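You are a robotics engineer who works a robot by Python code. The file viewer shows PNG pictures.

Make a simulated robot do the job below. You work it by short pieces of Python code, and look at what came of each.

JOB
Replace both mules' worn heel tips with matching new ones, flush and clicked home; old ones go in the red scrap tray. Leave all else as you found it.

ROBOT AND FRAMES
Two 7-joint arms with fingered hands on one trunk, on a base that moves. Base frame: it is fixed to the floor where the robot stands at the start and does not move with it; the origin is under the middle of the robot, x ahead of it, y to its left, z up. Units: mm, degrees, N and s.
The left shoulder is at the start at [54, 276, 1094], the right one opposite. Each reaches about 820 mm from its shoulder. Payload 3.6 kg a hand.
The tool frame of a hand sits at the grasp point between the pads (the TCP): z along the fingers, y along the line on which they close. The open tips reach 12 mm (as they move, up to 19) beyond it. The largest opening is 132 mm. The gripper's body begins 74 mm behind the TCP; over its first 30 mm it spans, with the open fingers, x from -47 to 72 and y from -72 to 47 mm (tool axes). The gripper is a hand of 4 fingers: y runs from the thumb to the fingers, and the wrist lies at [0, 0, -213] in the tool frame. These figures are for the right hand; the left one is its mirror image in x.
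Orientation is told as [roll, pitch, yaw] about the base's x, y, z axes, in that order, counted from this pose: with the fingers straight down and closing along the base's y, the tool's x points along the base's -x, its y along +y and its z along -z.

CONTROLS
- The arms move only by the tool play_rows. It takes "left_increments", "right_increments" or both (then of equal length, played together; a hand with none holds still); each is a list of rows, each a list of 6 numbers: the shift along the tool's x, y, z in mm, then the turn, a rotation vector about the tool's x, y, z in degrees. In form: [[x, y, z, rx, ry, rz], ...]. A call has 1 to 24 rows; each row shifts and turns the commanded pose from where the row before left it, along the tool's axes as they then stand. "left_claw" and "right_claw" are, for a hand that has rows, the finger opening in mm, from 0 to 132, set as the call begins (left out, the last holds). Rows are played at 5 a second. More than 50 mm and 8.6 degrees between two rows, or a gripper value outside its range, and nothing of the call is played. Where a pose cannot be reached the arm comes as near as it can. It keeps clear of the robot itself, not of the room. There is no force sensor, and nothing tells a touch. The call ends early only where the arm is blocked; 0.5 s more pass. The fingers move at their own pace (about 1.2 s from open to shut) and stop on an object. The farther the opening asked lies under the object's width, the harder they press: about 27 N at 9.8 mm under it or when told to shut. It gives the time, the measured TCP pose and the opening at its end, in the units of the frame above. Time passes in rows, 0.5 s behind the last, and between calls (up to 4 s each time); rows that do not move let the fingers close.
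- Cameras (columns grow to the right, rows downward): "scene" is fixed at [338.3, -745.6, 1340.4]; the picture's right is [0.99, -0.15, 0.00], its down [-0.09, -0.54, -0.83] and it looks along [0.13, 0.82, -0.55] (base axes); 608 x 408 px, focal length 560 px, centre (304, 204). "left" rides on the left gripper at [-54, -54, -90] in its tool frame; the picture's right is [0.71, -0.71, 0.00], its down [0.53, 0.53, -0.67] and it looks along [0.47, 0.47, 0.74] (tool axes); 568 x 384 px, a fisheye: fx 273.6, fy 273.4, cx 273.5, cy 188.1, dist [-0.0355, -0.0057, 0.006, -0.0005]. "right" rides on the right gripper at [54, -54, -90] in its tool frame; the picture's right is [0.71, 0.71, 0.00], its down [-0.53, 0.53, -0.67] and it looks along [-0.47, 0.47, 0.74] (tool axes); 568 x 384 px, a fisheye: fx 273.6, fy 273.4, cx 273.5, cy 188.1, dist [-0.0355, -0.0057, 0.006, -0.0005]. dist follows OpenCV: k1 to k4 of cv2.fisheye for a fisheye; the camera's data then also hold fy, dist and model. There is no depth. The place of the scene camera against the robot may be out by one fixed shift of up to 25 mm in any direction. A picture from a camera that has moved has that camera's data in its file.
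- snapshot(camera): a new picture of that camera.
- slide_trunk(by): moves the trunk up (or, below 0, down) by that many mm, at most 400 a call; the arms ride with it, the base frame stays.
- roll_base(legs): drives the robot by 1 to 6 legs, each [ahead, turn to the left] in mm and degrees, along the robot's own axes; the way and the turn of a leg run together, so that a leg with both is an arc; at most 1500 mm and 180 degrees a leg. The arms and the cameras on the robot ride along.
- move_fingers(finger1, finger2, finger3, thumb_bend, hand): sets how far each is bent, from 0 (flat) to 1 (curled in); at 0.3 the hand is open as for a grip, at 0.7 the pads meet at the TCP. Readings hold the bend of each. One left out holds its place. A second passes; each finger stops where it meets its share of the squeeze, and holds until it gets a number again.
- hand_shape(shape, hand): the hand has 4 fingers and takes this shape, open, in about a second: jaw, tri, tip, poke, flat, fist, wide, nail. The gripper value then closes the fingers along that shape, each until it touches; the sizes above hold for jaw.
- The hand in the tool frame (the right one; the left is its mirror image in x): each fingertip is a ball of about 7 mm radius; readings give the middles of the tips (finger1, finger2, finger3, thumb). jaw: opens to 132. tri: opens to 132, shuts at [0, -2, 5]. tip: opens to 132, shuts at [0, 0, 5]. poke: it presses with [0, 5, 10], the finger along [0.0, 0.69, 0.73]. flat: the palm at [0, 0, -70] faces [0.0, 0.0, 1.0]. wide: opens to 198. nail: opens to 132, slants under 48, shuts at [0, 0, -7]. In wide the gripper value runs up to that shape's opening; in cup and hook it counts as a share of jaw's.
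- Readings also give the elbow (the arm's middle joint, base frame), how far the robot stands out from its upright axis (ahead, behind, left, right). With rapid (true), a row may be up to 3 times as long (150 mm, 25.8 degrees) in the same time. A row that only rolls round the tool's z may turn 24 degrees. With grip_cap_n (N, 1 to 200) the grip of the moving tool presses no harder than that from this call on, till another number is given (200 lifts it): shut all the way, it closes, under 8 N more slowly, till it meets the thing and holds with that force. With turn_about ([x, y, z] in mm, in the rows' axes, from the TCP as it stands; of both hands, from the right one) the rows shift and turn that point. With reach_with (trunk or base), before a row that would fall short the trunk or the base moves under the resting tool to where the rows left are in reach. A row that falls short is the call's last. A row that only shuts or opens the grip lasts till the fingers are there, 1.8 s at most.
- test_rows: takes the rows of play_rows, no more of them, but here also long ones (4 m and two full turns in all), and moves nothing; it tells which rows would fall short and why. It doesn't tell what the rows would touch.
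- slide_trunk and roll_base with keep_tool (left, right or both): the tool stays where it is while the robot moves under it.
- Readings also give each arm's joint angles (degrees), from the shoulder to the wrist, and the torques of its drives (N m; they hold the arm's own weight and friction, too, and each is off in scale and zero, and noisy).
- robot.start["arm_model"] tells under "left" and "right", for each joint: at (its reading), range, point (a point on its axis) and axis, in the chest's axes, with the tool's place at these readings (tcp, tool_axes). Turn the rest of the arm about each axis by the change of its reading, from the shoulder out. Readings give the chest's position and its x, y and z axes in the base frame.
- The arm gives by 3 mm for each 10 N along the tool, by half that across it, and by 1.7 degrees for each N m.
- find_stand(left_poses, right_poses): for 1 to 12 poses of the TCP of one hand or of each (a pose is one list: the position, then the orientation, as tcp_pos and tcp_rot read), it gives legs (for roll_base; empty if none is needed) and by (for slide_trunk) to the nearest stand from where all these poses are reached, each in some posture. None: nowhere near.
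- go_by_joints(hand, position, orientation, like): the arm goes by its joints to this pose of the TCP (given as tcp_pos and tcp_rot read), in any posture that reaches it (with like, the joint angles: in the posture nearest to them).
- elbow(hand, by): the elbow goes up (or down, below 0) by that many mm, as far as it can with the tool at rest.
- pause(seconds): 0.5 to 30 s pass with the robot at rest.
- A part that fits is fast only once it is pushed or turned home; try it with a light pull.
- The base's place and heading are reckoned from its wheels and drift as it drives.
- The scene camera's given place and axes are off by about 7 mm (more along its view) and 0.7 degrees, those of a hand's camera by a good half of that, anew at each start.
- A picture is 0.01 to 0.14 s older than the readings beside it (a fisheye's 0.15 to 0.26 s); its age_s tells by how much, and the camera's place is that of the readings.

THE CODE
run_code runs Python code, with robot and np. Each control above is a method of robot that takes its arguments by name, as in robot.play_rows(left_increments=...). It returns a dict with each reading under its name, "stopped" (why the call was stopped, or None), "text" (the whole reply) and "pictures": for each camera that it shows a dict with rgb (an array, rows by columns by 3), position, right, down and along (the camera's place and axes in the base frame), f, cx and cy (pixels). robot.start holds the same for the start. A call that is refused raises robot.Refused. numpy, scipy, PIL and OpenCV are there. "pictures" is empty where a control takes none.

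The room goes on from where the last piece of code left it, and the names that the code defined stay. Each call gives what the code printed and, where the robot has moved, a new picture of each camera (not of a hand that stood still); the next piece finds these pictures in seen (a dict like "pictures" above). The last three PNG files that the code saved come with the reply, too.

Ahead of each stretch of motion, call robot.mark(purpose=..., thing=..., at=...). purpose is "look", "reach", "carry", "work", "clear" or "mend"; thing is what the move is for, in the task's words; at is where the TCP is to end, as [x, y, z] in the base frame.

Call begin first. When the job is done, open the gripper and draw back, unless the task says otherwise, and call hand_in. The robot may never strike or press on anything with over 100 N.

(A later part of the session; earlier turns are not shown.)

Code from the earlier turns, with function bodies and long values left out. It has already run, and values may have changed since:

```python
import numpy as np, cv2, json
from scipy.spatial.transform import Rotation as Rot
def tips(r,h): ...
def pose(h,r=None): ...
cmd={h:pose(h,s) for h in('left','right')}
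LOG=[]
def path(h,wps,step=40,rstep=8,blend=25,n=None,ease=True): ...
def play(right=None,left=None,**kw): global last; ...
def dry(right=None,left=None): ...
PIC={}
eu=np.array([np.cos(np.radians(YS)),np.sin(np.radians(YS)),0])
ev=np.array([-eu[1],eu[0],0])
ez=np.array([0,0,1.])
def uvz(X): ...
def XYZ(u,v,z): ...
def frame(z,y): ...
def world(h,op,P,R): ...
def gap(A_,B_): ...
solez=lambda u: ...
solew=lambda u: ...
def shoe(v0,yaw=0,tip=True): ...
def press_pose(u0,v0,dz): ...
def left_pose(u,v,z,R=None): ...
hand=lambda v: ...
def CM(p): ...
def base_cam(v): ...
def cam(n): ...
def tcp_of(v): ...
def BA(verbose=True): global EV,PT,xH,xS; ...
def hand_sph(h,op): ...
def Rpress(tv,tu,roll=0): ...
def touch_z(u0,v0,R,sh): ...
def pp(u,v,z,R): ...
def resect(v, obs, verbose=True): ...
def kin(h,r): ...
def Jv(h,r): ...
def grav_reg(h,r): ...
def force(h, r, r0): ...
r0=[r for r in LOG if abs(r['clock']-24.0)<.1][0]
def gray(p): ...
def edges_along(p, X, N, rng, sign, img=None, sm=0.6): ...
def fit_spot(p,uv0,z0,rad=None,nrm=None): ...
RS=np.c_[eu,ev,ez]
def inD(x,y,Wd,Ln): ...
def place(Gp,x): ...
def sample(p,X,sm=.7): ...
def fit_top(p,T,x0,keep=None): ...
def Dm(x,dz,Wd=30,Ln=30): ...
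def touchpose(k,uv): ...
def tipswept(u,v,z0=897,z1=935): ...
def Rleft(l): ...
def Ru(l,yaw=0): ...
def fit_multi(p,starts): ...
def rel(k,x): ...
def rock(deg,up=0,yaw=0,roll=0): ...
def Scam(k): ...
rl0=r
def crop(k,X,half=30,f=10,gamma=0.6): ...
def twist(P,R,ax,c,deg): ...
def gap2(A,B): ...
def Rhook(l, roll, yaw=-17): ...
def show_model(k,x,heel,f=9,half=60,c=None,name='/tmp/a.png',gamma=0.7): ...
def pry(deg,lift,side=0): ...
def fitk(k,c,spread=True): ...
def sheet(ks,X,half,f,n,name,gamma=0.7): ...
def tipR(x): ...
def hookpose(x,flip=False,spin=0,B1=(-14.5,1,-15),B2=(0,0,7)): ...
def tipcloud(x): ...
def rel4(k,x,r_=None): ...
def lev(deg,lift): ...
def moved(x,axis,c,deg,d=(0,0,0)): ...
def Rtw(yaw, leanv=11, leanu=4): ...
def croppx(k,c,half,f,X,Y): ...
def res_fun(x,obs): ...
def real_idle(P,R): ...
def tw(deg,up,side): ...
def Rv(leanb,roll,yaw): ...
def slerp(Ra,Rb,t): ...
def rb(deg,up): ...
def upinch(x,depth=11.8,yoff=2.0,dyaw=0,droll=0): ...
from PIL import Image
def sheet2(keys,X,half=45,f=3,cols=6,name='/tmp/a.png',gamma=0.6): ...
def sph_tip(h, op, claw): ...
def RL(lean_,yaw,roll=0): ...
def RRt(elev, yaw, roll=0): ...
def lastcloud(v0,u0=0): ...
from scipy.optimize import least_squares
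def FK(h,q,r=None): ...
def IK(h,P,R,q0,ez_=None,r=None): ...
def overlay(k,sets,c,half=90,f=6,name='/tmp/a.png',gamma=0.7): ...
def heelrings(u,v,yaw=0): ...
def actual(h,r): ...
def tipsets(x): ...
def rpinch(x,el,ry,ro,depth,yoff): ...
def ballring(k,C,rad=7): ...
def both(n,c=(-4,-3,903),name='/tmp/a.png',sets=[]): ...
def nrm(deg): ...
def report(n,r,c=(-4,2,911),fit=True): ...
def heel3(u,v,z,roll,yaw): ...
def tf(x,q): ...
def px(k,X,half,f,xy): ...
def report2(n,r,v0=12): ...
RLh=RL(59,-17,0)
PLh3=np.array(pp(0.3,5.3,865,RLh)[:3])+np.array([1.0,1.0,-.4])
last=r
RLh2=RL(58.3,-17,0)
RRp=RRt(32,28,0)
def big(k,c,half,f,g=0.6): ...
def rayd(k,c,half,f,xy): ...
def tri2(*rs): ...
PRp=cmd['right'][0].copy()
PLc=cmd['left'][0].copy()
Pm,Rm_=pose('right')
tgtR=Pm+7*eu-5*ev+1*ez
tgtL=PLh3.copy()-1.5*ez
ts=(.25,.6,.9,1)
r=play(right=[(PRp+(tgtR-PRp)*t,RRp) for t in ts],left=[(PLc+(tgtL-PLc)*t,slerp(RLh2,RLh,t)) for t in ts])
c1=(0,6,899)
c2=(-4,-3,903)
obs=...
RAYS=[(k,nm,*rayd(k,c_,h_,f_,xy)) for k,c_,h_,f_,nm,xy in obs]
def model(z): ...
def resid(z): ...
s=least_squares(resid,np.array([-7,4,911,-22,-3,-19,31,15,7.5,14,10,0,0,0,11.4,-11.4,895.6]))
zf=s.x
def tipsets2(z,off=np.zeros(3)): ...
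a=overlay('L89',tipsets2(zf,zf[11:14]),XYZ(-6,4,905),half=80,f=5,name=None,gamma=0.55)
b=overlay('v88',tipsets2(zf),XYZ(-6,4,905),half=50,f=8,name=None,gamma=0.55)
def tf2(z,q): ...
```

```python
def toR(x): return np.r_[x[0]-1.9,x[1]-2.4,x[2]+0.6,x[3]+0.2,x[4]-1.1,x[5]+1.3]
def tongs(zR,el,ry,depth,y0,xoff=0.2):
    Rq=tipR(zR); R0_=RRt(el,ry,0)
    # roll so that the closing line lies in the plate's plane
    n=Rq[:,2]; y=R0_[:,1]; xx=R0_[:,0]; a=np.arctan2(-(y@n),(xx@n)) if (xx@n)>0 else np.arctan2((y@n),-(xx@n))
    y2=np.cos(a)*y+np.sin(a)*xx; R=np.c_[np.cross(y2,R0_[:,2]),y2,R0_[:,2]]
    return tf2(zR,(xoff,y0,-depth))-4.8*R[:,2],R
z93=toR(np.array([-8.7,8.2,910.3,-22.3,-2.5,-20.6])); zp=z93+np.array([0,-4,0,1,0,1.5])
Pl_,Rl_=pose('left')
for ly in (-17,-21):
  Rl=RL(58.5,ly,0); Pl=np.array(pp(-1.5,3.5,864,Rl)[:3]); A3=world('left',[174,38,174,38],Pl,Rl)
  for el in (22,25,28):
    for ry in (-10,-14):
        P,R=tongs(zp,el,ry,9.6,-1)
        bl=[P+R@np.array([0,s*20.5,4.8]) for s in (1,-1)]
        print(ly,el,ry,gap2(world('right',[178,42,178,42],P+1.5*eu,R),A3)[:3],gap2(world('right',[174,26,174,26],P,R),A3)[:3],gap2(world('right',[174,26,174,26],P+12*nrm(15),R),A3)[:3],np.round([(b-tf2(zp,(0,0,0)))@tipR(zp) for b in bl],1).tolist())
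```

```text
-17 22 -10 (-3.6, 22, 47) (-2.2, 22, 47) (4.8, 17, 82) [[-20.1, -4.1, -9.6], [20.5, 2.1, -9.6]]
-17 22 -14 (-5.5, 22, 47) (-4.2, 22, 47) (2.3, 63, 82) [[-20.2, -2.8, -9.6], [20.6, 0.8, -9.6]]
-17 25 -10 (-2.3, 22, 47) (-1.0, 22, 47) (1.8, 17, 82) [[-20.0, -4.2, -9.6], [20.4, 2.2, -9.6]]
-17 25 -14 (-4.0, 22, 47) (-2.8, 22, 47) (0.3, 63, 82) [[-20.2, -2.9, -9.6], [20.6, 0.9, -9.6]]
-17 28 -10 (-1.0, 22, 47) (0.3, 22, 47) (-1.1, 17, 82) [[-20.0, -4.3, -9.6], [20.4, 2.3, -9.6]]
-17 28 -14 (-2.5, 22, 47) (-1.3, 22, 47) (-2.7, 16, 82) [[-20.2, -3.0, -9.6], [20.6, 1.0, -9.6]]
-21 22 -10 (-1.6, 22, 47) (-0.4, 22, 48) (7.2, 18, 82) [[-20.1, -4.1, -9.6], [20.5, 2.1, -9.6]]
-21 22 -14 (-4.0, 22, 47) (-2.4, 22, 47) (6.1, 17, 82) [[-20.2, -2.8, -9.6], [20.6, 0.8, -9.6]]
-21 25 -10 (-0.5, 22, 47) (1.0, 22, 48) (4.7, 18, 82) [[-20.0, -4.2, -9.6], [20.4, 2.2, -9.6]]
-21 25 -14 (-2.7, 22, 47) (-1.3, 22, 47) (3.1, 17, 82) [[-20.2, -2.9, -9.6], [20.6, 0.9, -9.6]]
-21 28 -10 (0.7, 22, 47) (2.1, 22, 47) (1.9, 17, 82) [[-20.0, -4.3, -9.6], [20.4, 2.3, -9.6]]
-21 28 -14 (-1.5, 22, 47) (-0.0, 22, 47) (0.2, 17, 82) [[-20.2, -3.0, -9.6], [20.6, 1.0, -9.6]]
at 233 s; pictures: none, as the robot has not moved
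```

```python
Pg,Rg=tongs(zp,28,-11,9.3,0.0); bR2=np.array([0.3,-0.5,0.8]); Pg=Pg-bR2+1.0*eu
PLh4=PLh3-5*ev-1.0*ez-1.0*eu
wps=[[*(XYZ(16,-36,922)),slerp(RRp,Rg,.35)],[*(Pg-Rg[:,2]*30+7*eu),slerp(RRp,Rg,.9)],[*(Pg-Rg[:,2]*14+2*eu),Rg],[*Pg,Rg]]
sr=path('right',wps,step=11,rstep=6.5,blend=5)
sl=path('left',[[*PLh4,RLh]],n=5); sl+= [sl[-1]]*(len(sr)-len(sl))
A3=world('left',[174,38,174,38],PLh4,RLh); Tq=tipcloud(np.r_[zp[:2],zp[2]-1.2,zp[3:]])
for i,s in enumerate(sr):
    op=min(42,4+20*i); B=world('right',[178,op,178,op],*s); print(np.round(uvz(s[0]+5*s[1][:,2]),1),gap2(B,A3)[:3],gap2(B,Tq)[0],gap2(B,shoe(3,-3,False))[0])
if dry(right=sr,left=sl):
    robot.mark(purpose='reach',thing='old heel tip of the near mule',at=Pg.round(1).tolist())
    r=play(right=sr,left=sl,right_claw=42); rr1=r
    x=report2(94,r,4); z_=toR(x); print(np.round((tips(r,'right')[[1,3]]-tf2(z_,(0,0,0)))@tipR(z_),1))
    Image.fromarray(np.hstack([overlay('v94',tipsets2(np.r_[z_,zf[6:]]),XYZ(-8,2,905),half=60,f=7,name=None,gamma=0.55)])).save('/tmp/b.png')
```

```text
[ 12.1 -20.5 913.9] (13.0, 53, 14) 1.5 11.7
[ 13.9 -27.8 917.5] (16.4, 56, 14) 10.3 22.3
[ 11.6 -31.1 918.9] (18.6, 58, 14) 17.9 28.4
[  4.4 -29.6 917.6] (20.4, 57, 14) 14.7 25.1
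[ -2.8 -28.2 916.3] (13.5, 19, 82) 13.8 21.8
[ -8.3 -24.5 914. ] (8.2, 19, 82) 12.2 17.8
[ -9.8 -15.4 909.1] (6.1, 24, 47) 7.2 9.2
[-10.   -5.9 903.9] (0.5, 23, 47) 5.1 2.7
[ -9.8  -1.1 901.4] (-2.3, 22, 46) 5.5 0.2
t 235.7 stopped None
right pos [480.7, -129.1, 906.6] rot [-8.4, -61.7, 64.4] open 42.5 cmd [ 481.3 -130.   903.7]
  tips [[96.2, -0.6, -10.0], [0.0, 29.2, 4.9], [-96.0, 0.0, -9.3], [0.0, -27.1, 5.3]] bend [0.05, 0.57, 0.05, 0.57]
  q [41.9, 61.6, -41.1, 124.5, -118.4, 37.5, 97.9] tq [6.91, 7.02, 5.02, 1.03, -0.18, -0.44, 0.01] elbow [216.0, -524.0, 971.3]
left pos [491.9, -123.7, 866.7] rot [0.7, -58.9, -40.7] open 82.7 cmd [ 490.5 -124.9  866.2]
  tips [[-93.5, 0.5, -7.6], [-0.5, 27.8, 5.4], [94.1, 0.0, -7.8], [-0.3, -21.8, 4.1]] bend [0.08, 0.58, 0.08, 0.59]
  q [85.4, 20.7, -86.1, 101.6, -160.6, 57.4, -6.0] tq [10.18, -0.74, 4.66, 2.32, 0.12, -1.1, -0.07] elbow [366.4, 278.3, 1041.0]
Rtips [[-39.5, 3.9, 902.3], [16.0, -4.6, 906.0]] Ltips [[8.8, 29.9, 864.5], [-6.1, -17.4, 864.7]] FL [-3.2 -3.9 -3.3] FR [0. 0. 0.]
err L [0.7 1.6 0.5] err R [-0.9  0.6  2.9]
[ -6.2   6.2 910.3 -22.2  -2.5 -19.4] 0.028957183938044494
[[-31.7  -9.7 -10.2]
 [ 23.8   0.   -8.7]]
[[-30.9  -6.7  -7.9]
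 [ 24.7   2.   -7.8]]
at 236 s; pictures: scene, right, a.png, b.png
```

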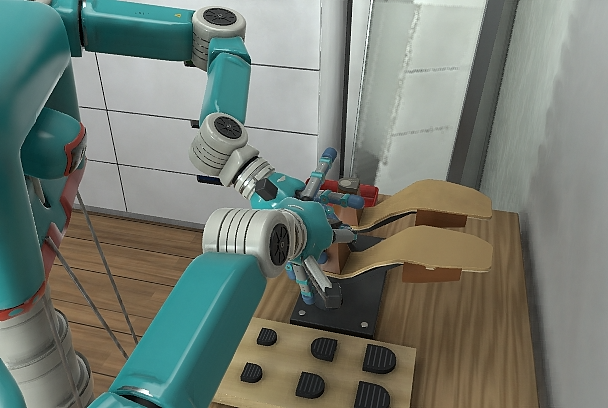

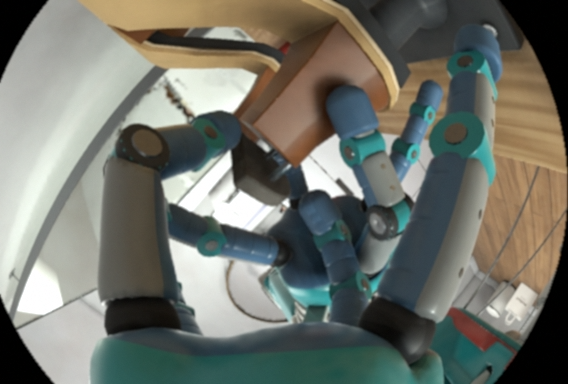

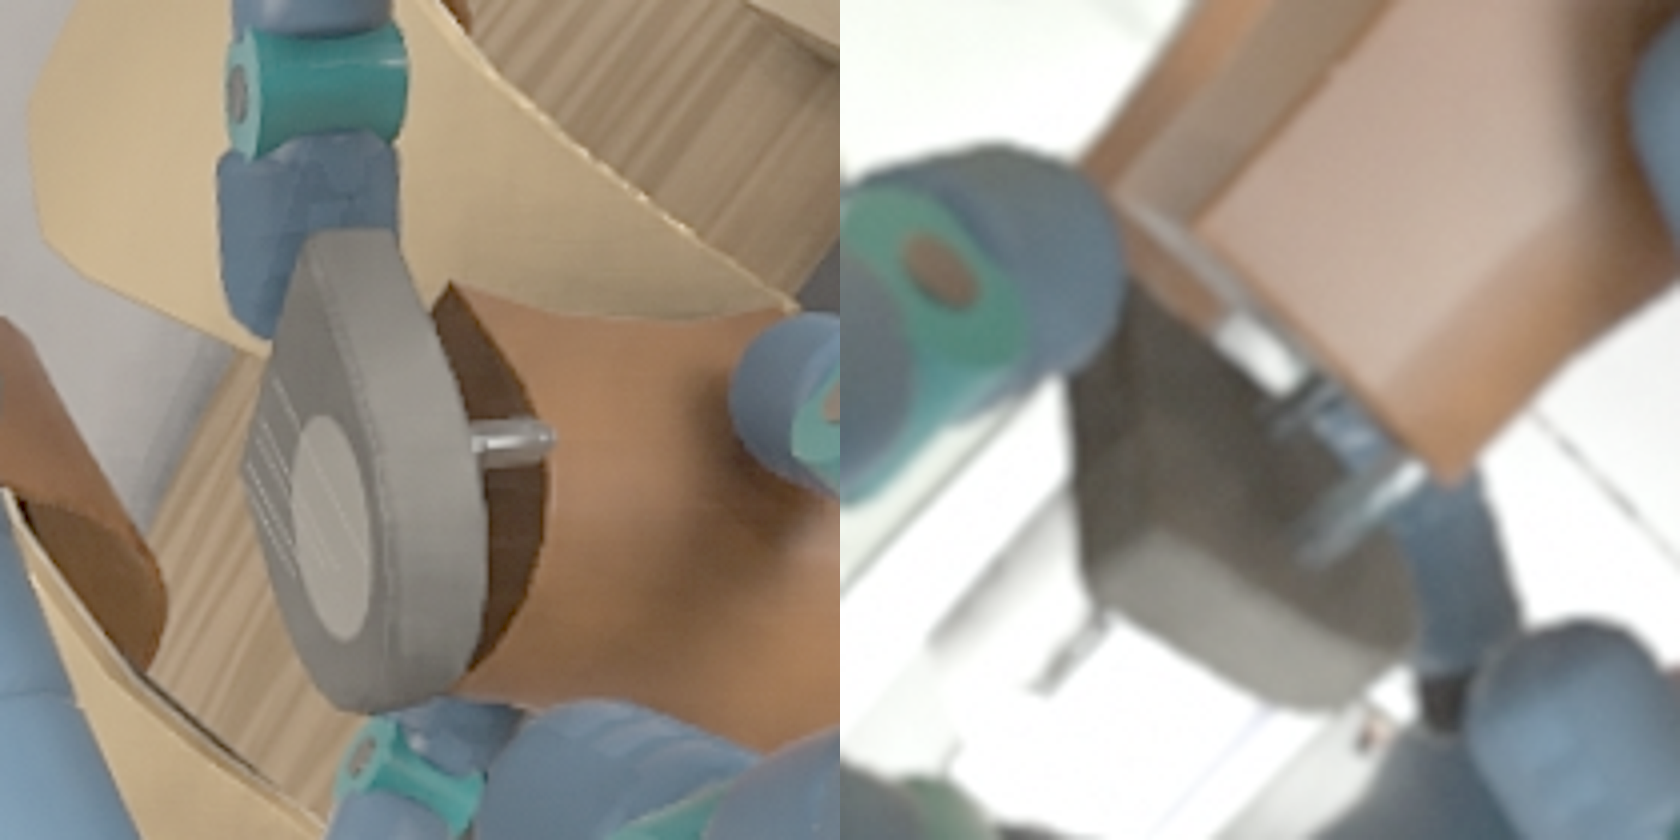

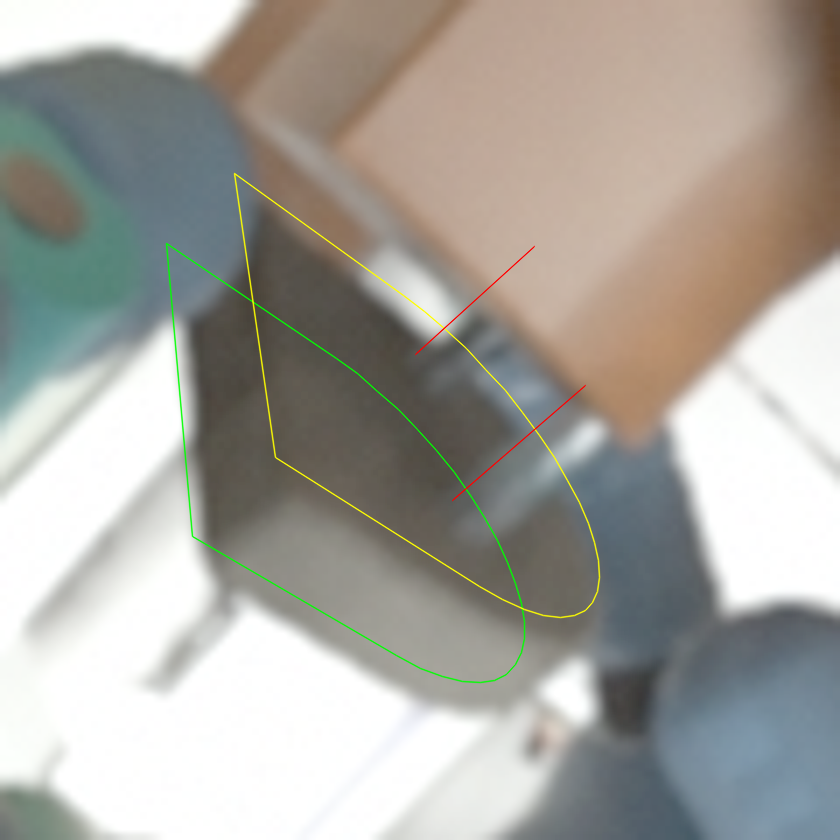

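```python
def fitR(k,c_,h_,f_,pts,z0,sp=(1.5,1.5,1.5,1.5,1.5,2)):
    Rs=[(nm,*rayd(k,c_,h_,f_,xy)) for nm,xy in pts.items()]
    def f(z):
        M=model(np.r_[z,zf[6:]]); return np.r_[np.concatenate([np.cross(M[nm]-o,d)/0.4 for nm,o,d in Rs]),(z-z0)/np.array(sp)]
    s=least_squares(f,z0); return s.x,float(np.sqrt(np.mean(s.fun[:-6]**2)))*0.4
def padsrel(k,z,r_):
    Pt,Rt_=tcp_of(k); Xw=Pt+np.array(r_['right_fingertips'])[[1,3]]@Rt_.T
    return np.round((Xw-tf2(z,(0,0,0)))@tipR(z),1)
z94,e=fitR('v94',(-8,2,905),60,7,{'nfb':(297,492),'nft':(222,578),'Fr':(432,388),'Nr':(465,535),'Np':(605,428)},z_)
print(np.round(z94,1),e); print(padsrel('v94',z94,last)); print(np.round(uvz(tcp_of('v94')[0]),1),np.round(uvz(pose('right')[0]),1))
# same measure for the pinch that slipped and for the pads under the plate
z87,e=fitR('v87',(-4,-3,903),70,6,{'nfb':(1170-840,520),'nft':(1088-840,582),'Fr':(1265-840,405),'Nr':(1305-840,543),'Np':(1432-840,452)},toR(np.array([-6.3,6.2,910.5,-21.6,-2.5,-19.2])))
print('87',e,padsrel('v87',z87,PIC['v87']['r']))
z82,e=fitR('v82',(-4,-3,903),70,6,{'nfb':(1112-840,553),'nft':(1040-840,598),'Nr':(1232-840,520),'Np':(1345-840,450)},toR(np.array([-5.6,13.2,911.4,-27.5,-5.6,-22.8])))
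print('82',e,padsrel('v82',z82,PIC['v82']['r']))
z75,e=fitR('v75',(-4,-3,903),70,6,{'nfb':(1163-840,510),'nft':(1090-840,575),'Fr':(1240-840,392),'Nr':(1295-840,520),'Np':(1408-840,425)},toR(np.array([-4.4,0.2,910.3,-21.4,-4,-19.2])))
print('75',e,padsrel('v75',z75,PIC['v75']['r']))
```

```text
[-10.4   3.7 911.9 -21.9  -3.  -18.6] 0.1815527746734481
[[-28.6  -6.3  -9.9]
 [ 27.    2.7  -9. ]]
[-11.6  -5.8 906.1] [-11.6  -4.9 906.6]
87 0.10002570898308612 [[-17.5   3.8  -8.5]
 [ 20.7   8.8  -6.1]]
82 0.25619770851318546 [[ -9.9  -9.9 -13.7]
 [ 16.1  -0.6 -12.5]]
75 0.10447707740394499 [[-27.9  -6.8  -9.5]
 [ 28.7   6.6  -9.3]]
at 236 s; pictures: none, as the robot has not moved
```

```python
Rq=tipR(z94); Pm,Rm_=pose('right'); Pc,Rc=cmd['right']
Cm=Pm+4.8*Rm_[:,2]; Cdes=Cm+Rq@np.array([1.0,3.6,0.4])
Rg2=Rot.from_rotvec(Rq[:,2]*np.radians(-2)).as_matrix()@Rc
Rg2=Rot.from_rotvec(Rg2[:,2]*np.radians(0.5)).as_matrix()@Rg2
Pg2=Cdes-4.8*Rg2[:,2]-np.array([-0.3,-0.3,1.2])
print(np.round(uvz(Pg2)-uvz(Pc),1))
robot.mark(purpose='reach',thing='old heel tip of the near mule',at=Pg2.round(1).tolist())
sr=[(Pc+(Pg2-Pc)*.7,slerp(Rc,Rg2,.7)),(Pg2,Rg2)]
r=play(right=sr)
print(np.round((tips(r,'right')[[1,3]]-tf2(z94,(0,0,0)))@Rq,1))
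r=play(right=[(Pg2+0.5*ez,Rg2)]*4,right_claw=21)
x=report2(95,r,6); z_=toR(x); print(np.round((tips(r,'right')[[1,3]]-tf2(z_,(0,0,0)))@tipR(z_),1))
```

```text
[1.2 4.  0.9]
t 236.5 stopped None
right pos [483.4, -126.1, 906.9] rot [-9.2, -61.7, 63.0] open 42.5 cmd [ 484.  -126.8  904.6]
  tips [[96.2, -0.6, -10.0], [0.0, 29.2, 4.9], [-96.0, 0.0, -9.3], [0.0, -27.1, 5.3]] bend [0.05, 0.57, 0.05, 0.57]
  q [41.4, 59.7, -40.1, 125.2, -123.5, 40.0, 102.1] tq [7.11, 7.6, 4.89, 0.89, -0.33, -0.49, -0.02] elbow [216.8, -518.5, 961.5]
[[-28.7  -1.   -7.2]
 [ 27.2   6.   -6.7]]
t 238.1 stopped None
right pos [484.3, -126.4, 906.8] rot [-9.2, -61.9, 62.9] open 28.4 cmd [ 484.  -126.8  905.1]
  tips [[81.0, 0.4, 2.3], [0.2, 18.5, 4.0], [-82.2, 0.6, -0.3], [-0.3, -19.6, 5.5]] bend [0.2, 0.63, 0.22, 0.61]
  q [41.4, 59.7, -40.1, 125.1, -123.6, 40.0, 102.1] tq [7.25, 6.69, 4.41, 1.66, 0.16, -0.6, -0.03] elbow [216.8, -518.5, 961.5]
Rtips [[-26.7, 5.9, 903.4], [10.9, 0.1, 906.0]] Ltips [[8.8, 29.8, 864.5], [-6.1, -17.5, 864.7]] FL [-2.9 -3.7 -3.5] FR [-1.8  0.2  0.1]
err L [0.7 1.5 0.5] err R [0.1 0.5 1.7]
[ -6.2   6.2 910.3 -22.2  -2.6 -19.6] 0.028539835130006366
[[-20.1  -4.2  -8. ]
 [ 17.5   2.4  -7. ]]
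[[-19.2  -1.4  -6.1]
 [ 18.5   4.5  -6. ]]
at 238 s; pictures: scene, right, a.png
```

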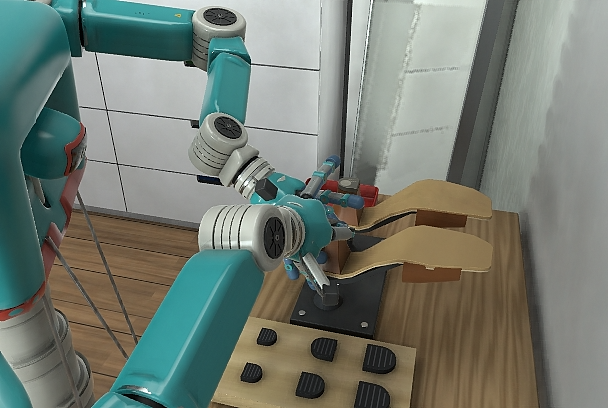

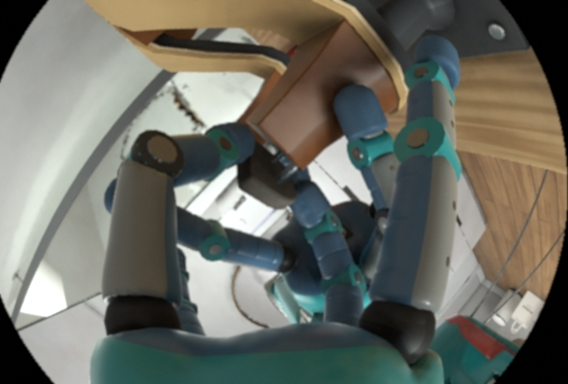

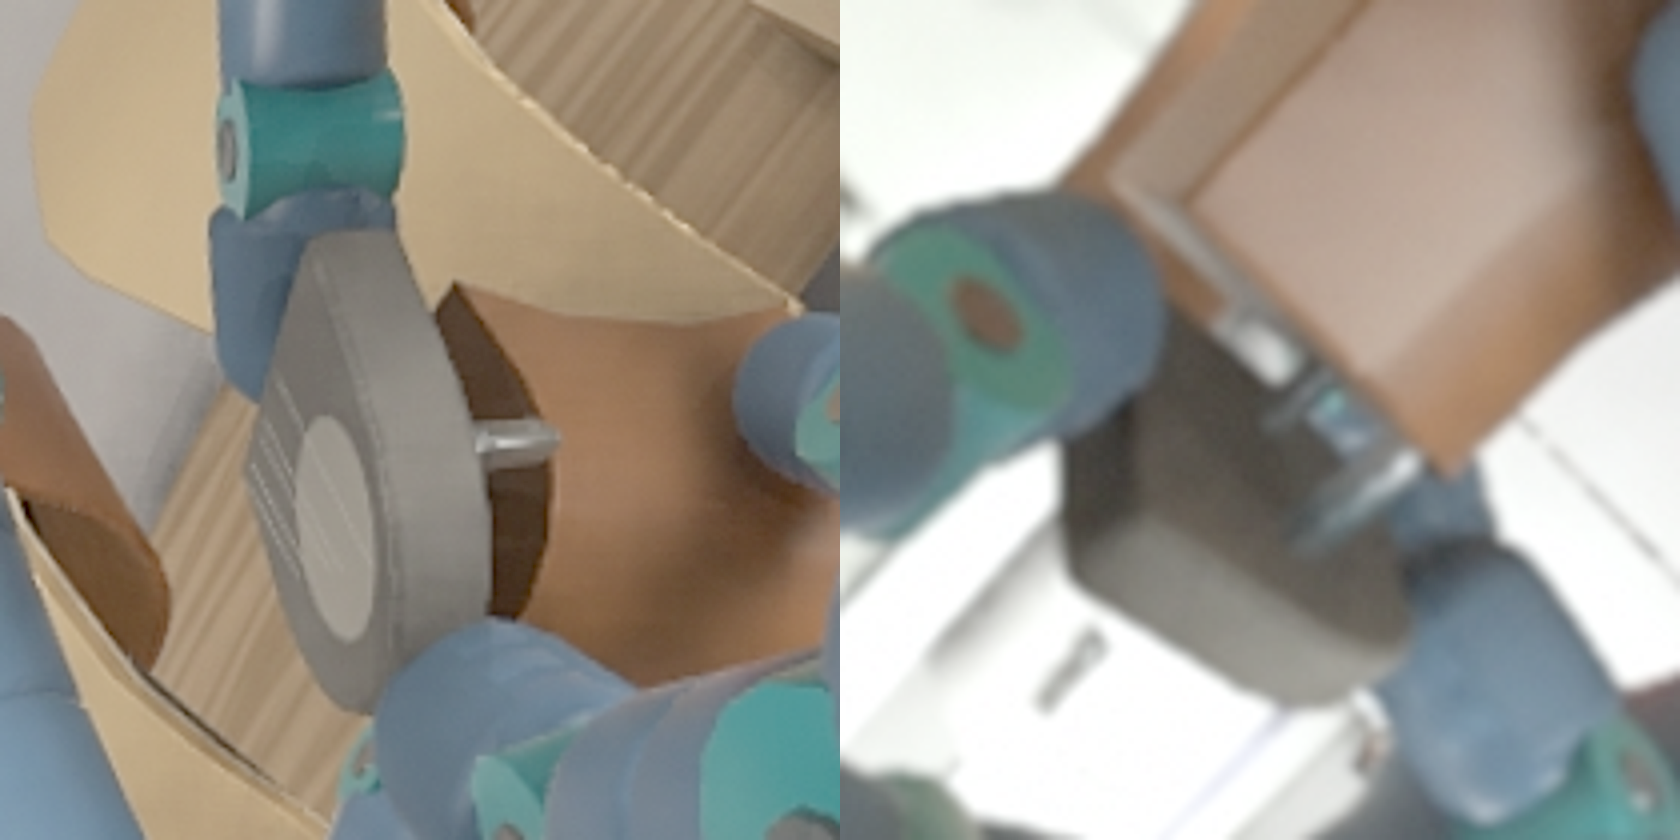

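```python
z95,e=fitR('v95',c2,70,6,{'nfb':(1138-840,515),'nft':(1073-840,578),'Fr':(1265-840,425),'Nr':(1295-840,545),'Np':(1425-840,455)},z_)
pr=padsrel('v95',z95,last); print(np.round(z95,1),e,pr)
dd=-9.8-pr[:,2].mean(); print('lower by',dd)
Rq=tipR(z95); Pc,Rc=cmd['right']
Pg3=Pc+Rq[:,2]*(dd-0.3)+Rq[:,1]*0.8
robot.mark(purpose='reach',thing='old heel tip of the near mule',at=Pg3.round(1).tolist())
r=play(right=[(Pc,Rc),(Pc+(Pg3-Pc)*.6,Rc),(Pg3,Rc)],right_claw=35)
print(np.round((tips(r,'right')[[1,3]]-tf2(z95,(0,0,0)))@Rq,1))
```

```text
[ -9.1   3.6 911.6 -22.1  -3.1 -18.5] 0.23696217881981105 [[-18.2  -0.7  -7. ]
 [ 19.5   5.2  -6.5]]
lower by -3.0500000000000007
t 239.6 stopped None
right pos [483.3, -126.8, 903.1] rot [-9.2, -61.8, 63.0] open 34.7 cmd [ 484.  -127.4  901.7]
  tips [[88.5, -0.3, -2.5], [0.0, 23.2, 4.4], [-90.9, -0.3, -5.0], [-0.4, -23.0, 4.5]] bend [0.13, 0.6, 0.11, 0.59]
  q [41.0, 59.7, -40.3, 124.9, -123.6, 39.6, 101.7] tq [7.28, 7.11, 4.43, 0.67, -0.12, -0.57, -0.09] elbow [216.4, -519.3, 962.7]
[[-23.9  -0.3 -10.5]
 [ 21.9   5.2  -9.9]]
at 240 s; pictures: scene, right
```

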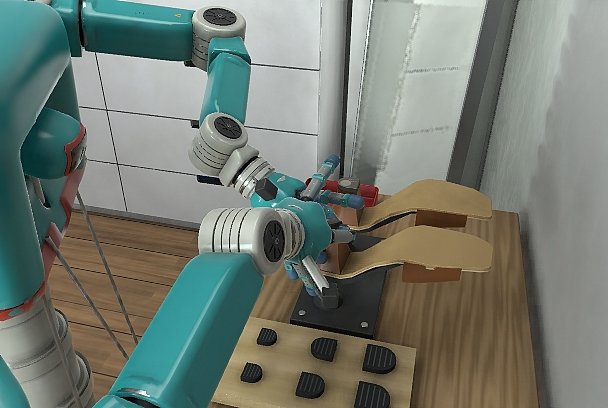

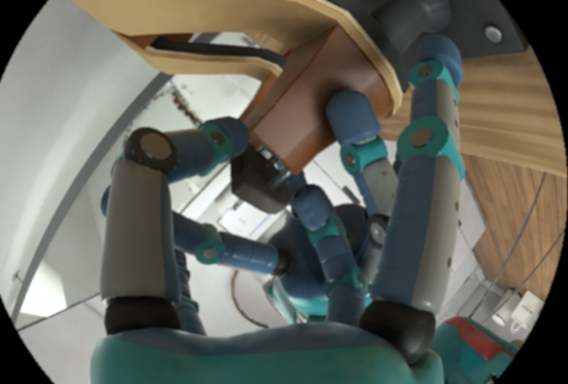

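```python
Pc,Rc=cmd['right']; PLc=cmd['left'][0].copy()
sr=[(Pc+nrm(12)*d,Rc) for d in (0.7,1.5,2.5,3.5,5)]
sl=[(PLc-ez*d,RLh) for d in (0,1,2,3.5,5)]
robot.mark(purpose='work',thing='jammed old tip of the near mule, pulled out',at=sr[-1][0].round(1).tolist())
r=play(right=sr,left=sl,right_claw=18)
x=report2(96,r,6); z_=toR(x); print(np.round((tips(r,'right')[[1,3]]-tf2(z_,(0,0,0)))@tipR(z_),1))
```

```text
t 241.5 stopped None
right pos [483.8, -127.0, 903.6] rot [-10.1, -61.5, 63.8] open 25.4 cmd [ 484.4 -126.5  906.6]
  tips [[78.7, 0.4, 2.8], [0.2, 14.2, 2.6], [-76.5, -0.1, 3.5], [-0.5, -15.4, 2.3]] bend [0.23, 0.67, 0.25, 0.63]
  q [41.2, 59.7, -40.2, 125.0, -123.8, 40.1, 101.6] tq [11.2, 5.46, 8.84, 3.4, -0.11, -2.44, 0.3] elbow [216.0, -516.6, 962.7]
left pos [490.0, -124.3, 868.0] rot [0.2, -59.5, -40.6] open 82.7 cmd [ 490.5 -124.9  861.2]
  tips [[-93.5, 0.5, -7.6], [-0.5, 27.8, 5.4], [94.1, 0.0, -7.8], [-0.3, -21.8, 4.1]] bend [0.08, 0.58, 0.08, 0.59]
  q [85.1, 20.8, -85.9, 102.0, -161.3, 57.4, -5.7] tq [5.87, -1.1, -0.33, 0.78, 2.05, -0.61, -0.19] elbow [365.5, 273.9, 1040.9]
Rtips [[-23.0, 3.1, 901.0], [5.9, -2.5, 904.2]] Ltips [[7.5, 28.5, 865.7], [-7.7, -18.7, 866.1]] FL [ -0.9  -3.3 -15.6] FR [-2.1  1.7  9.7]
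err L [-0.7  0.3  6.8] err R [-0.3 -0.8 -3. ]
[ -6.9   7.4 912.1 -23.6  -2.2 -19.1] 0.030467236597706615
[[-15.1  -4.2 -13.5]
 [ 14.3  -0.9 -11.9]]
[[-14.3  -1.6 -11.6]
 [ 15.2   1.2 -10.7]]
at 242 s; pictures: scene, right, a.png
```

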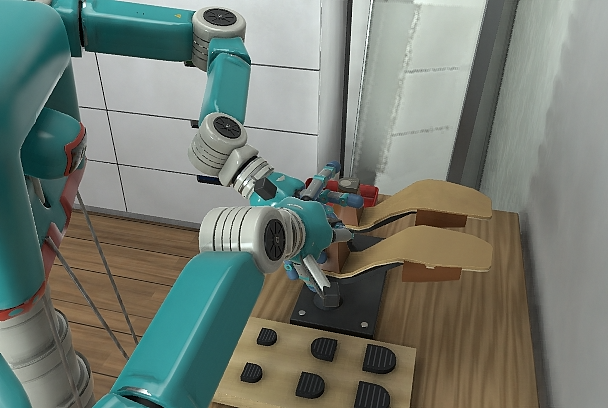

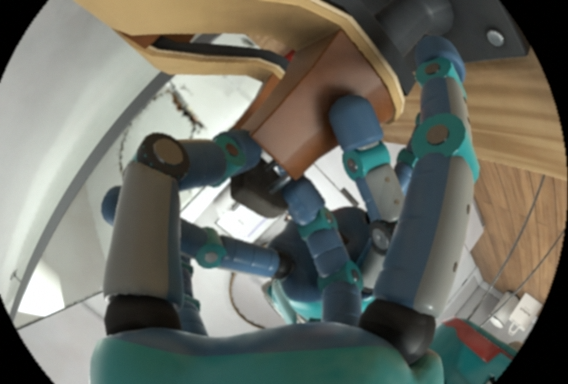

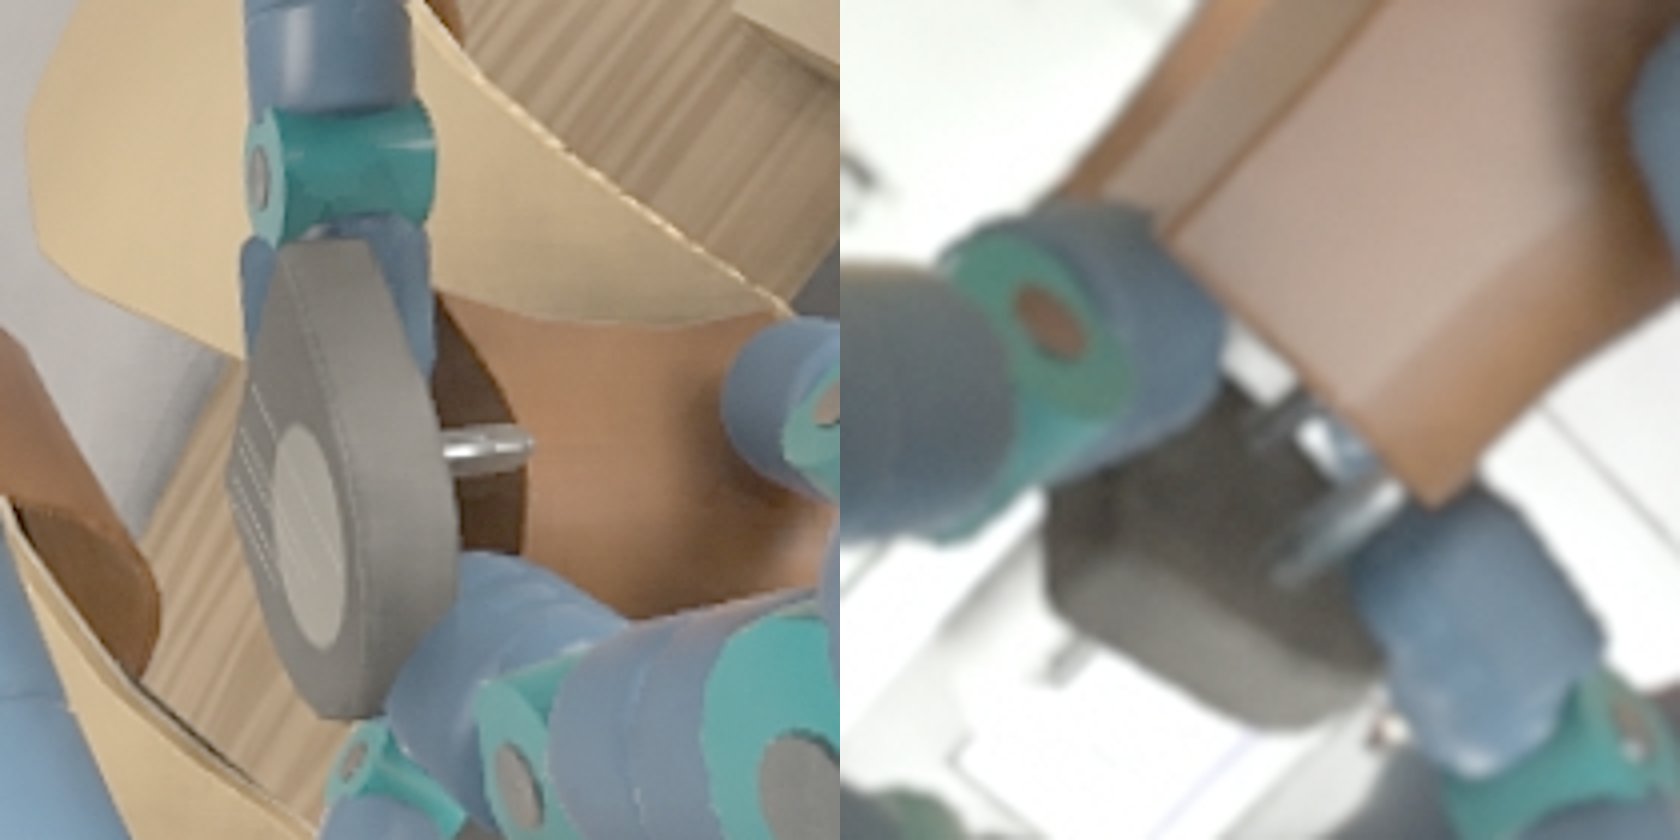

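```python
def pullstep(n,dR,dL,ang=6,vL=0,k=4,**kw):
    Pc,Rc=cmd['right']; PLc,RLc=cmd['left']
    ts=np.cumsum([.5]+[1]*(k-2)+[.5]); ts=ts/ts[-1]
    sr=[(Pc+nrm(ang)*dR*t,Rc) for t in ts]; sl=[(PLc+(-ez*dL+ev*vL)*t,slerp(RLc,RLh2,t)) for t in ts]
    robot.mark(purpose='work',thing='jammed old tip of the near mule, pulled out',at=sr[-1][0].round(1).tolist())
    r=play(right=sr,left=sl,**kw)
    x=report2(n,r,7); z_=toR(x); print(np.round((tips(r,'right')[[1,3]]-tf2(z_,(0,0,0)))@tipR(z_),1)); return r
r=pullstep(97,8,7.5,vL=-1.5)
```

```text
t 242.6 stopped None
right pos [485.6, -128.0, 905.4] rot [-9.7, -60.5, 63.4] open 23.9 cmd [ 484.8 -125.7  914.5]
  tips [[76.1, -0.1, 3.5], [0.2, 14.2, 2.6], [-74.9, -0.3, 3.8], [0.0, -16.3, 4.1]] bend [0.26, 0.67, 0.28, 0.63]
  q [41.9, 59.6, -40.2, 125.0, -123.2, 41.5, 101.8] tq [15.58, 3.52, 13.34, 5.34, -0.42, -4.46, 0.39] elbow [216.2, -517.9, 965.7]
left pos [489.7, -126.1, 868.3] rot [0.4, -59.8, -40.6] open 82.7 cmd [ 489.9 -126.3  853.7]
  tips [[-93.5, 0.5, -7.6], [-0.5, 27.8, 5.4], [94.1, 0.0, -7.8], [-0.3, -21.8, 4.1]] bend [0.08, 0.57, 0.08, 0.59]
  q [84.9, 20.6, -85.9, 101.7, -161.8, 57.2, -5.7] tq [1.7, -3.19, -5.17, 0.77, 4.41, -1.07, -0.31] elbow [362.9, 275.5, 1035.8]
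Rtips [[-20.9, 2.9, 902.8], [9.2, -1.6, 904.8]] Ltips [[7.9, 26.8, 866.1], [-7.1, -20.5, 866.4]] FL [ -0.7  -6.1 -28.3] FR [-2.4  5.  19.3]
err L [-0.3  0.1 14.6] err R [ 1.7 -1.7 -9.1]
[ -7.1   5.5 912.5 -24.5  -2.  -18.6] 0.034482026556760796
[[-13.4  -2.2 -11.4]
 [ 16.7   2.7 -10.5]]
[[-12.5   0.4  -9.6]
 [ 17.7   4.7  -9.3]]
at 243 s; pictures: scene, a.png
```

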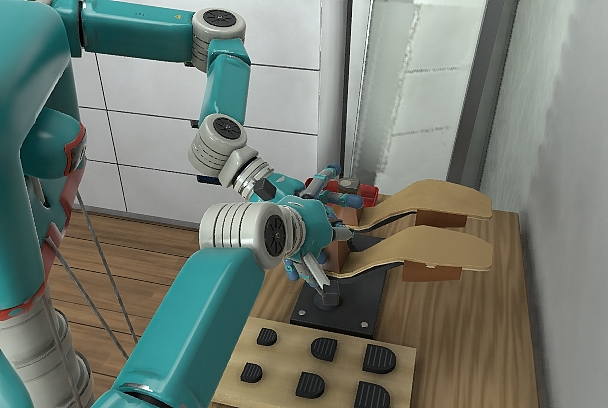

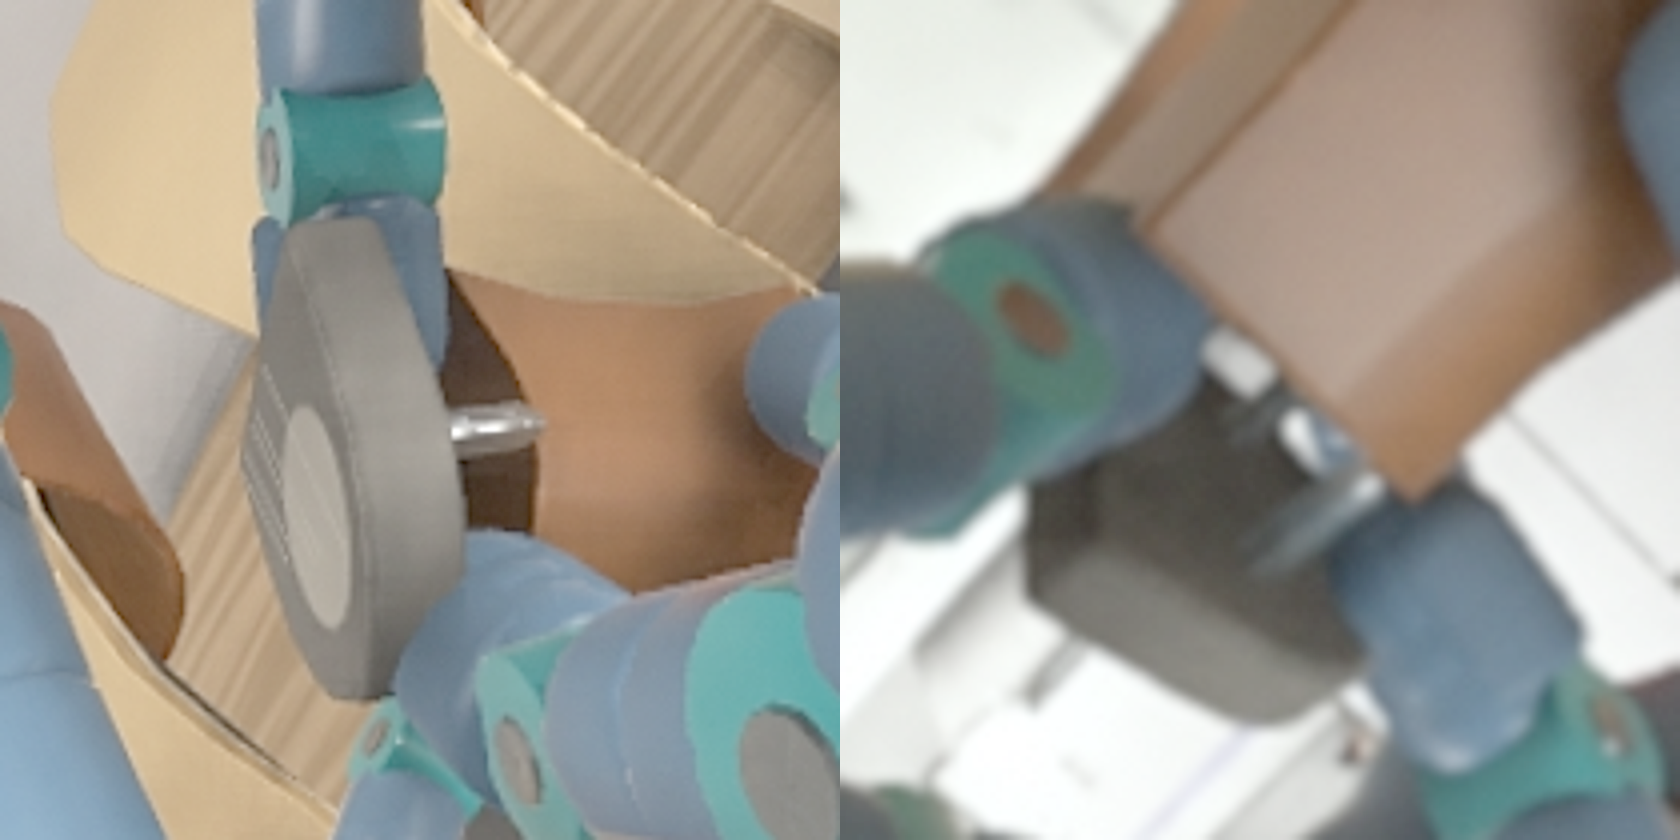

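```python
r=pullstep(98,7,4.5,ang=3,vL=-0.5)
```

```text
t 243.8 stopped None
right pos [485.0, -128.2, 906.2] rot [-8.9, -59.8, 62.4] open 23.9 cmd [ 484.9 -125.4  921.5]
  tips [[76.1, -0.1, 3.5], [0.2, 14.2, 2.6], [-74.9, -0.3, 3.8], [0.0, -16.3, 4.1]] bend [0.26, 0.67, 0.28, 0.63]
  q [42.4, 59.7, -40.1, 124.9, -122.6, 42.5, 102.1] tq [18.61, 3.34, 16.68, 6.59, -0.62, -5.85, 0.3] elbow [221.3, -518.5, 964.8]
left pos [490.6, -127.7, 868.5] rot [0.7, -59.9, -40.7] open 82.6 cmd [ 489.7 -126.8  849.2]
  tips [[-93.5, 0.5, -7.6], [-0.8, 29.5, 5.3], [94.1, 0.0, -7.8], [0.3, -22.3, 3.1]] bend [0.08, 0.57, 0.08, 0.59]
  q [84.8, 20.3, -85.8, 101.5, -162.1, 57.5, -5.7] tq [-1.34, -3.26, -9.68, -0.67, 6.6, -0.67, -0.32] elbow [363.8, 274.1, 1038.5]
Rtips [[-21.4, 2.5, 903.6], [8.8, -2.1, 905.4]] Ltips [[9.9, 27.3, 866.7], [-6.9, -21.8, 866.5]] FL [  0.1  -5.1 -39.2] FR [-3.   4.4 27.3]
err L [ 1.2 -0.5 19.3] err R [  1.3  -2.6 -15.3]
[ -5.4   5.8 913.9 -24.6  -1.5 -18.2] 0.037628641256445154
[[-15.2  -3.1 -12.5]
 [ 15.    1.5 -11.5]]
[[-14.3  -0.5 -10.5]
 [ 15.9   3.6 -10.3]]
at 244 s; pictures: scene, a.png
```

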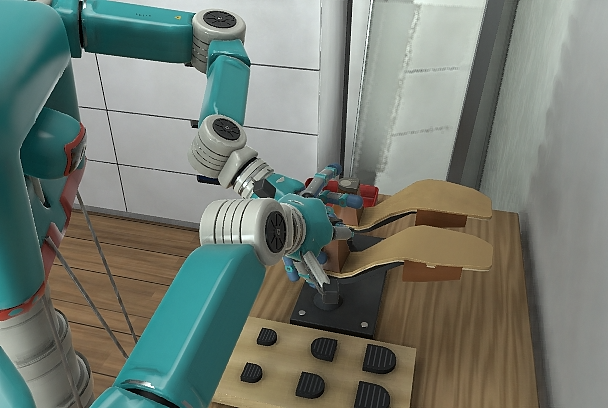

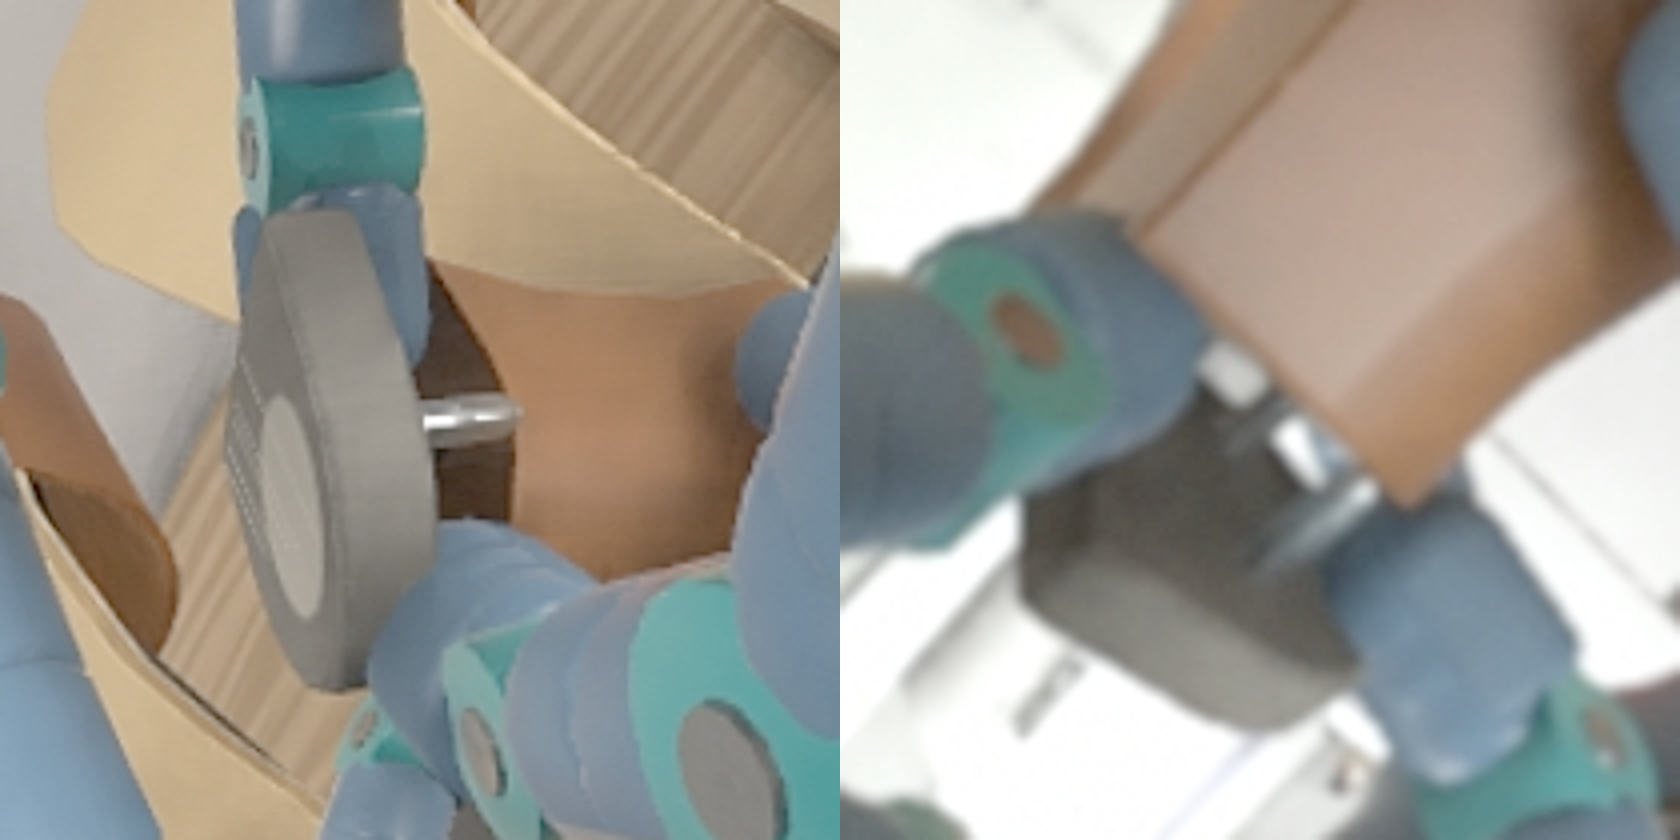

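```python
r=pullstep(99,7,3.5,ang=3,vL=0)
```

```text
t 245.0 stopped None
right pos [486.2, -127.2, 908.6] rot [-8.4, -59.1, 61.7] open 23.5 cmd [ 485.1 -125.   928.5]
  tips [[76.1, -0.1, 3.5], [0.0, 13.0, 3.2], [-74.9, -0.3, 3.8], [0.0, -16.3, 4.1]] bend [0.26, 0.67, 0.28, 0.63]
  q [43.0, 59.6, -40.0, 125.1, -122.4, 43.7, 102.8] tq [21.05, 2.03, 18.87, 8.19, -0.88, -6.9, 0.26] elbow [222.5, -519.5, 966.6]
left pos [490.1, -126.9, 868.8] rot [1.0, -60.2, -41.1] open 82.2 cmd [ 489.7 -126.8  845.7]
  tips [[-93.5, 0.5, -7.6], [0.1, 30.0, 5.0], [94.1, 0.0, -7.8], [0.3, -22.3, 3.1]] bend [0.08, 0.57, 0.08, 0.59]
  q [84.6, 20.3, -85.8, 101.7, -162.6, 57.6, -5.7] tq [-4.28, -2.86, -12.84, -0.91, 8.15, -0.64, -0.17] elbow [363.8, 274.1, 1038.5]
Rtips [[-19.4, 4.3, 906.0], [9.4, -0.8, 907.7]] Ltips [[8.6, 28.5, 866.5], [-7.7, -21.2, 866.8]] FL [ -1.3  -4.3 -46.5] FR [-4.1  6.1 32.6]
err L [ 0.4  0.  23.1] err R [  2.   -1.5 -19.9]
[ -5.6   7.  915.2 -25.4  -0.9 -17.4] 0.04477978880730185
[[-13.2  -2.  -11.3]
 [ 15.9   1.3 -10.4]]
[[-12.2   0.5  -9.4]
 [ 17.    3.3  -9.2]]
at 245 s; pictures: scene, a.png
```

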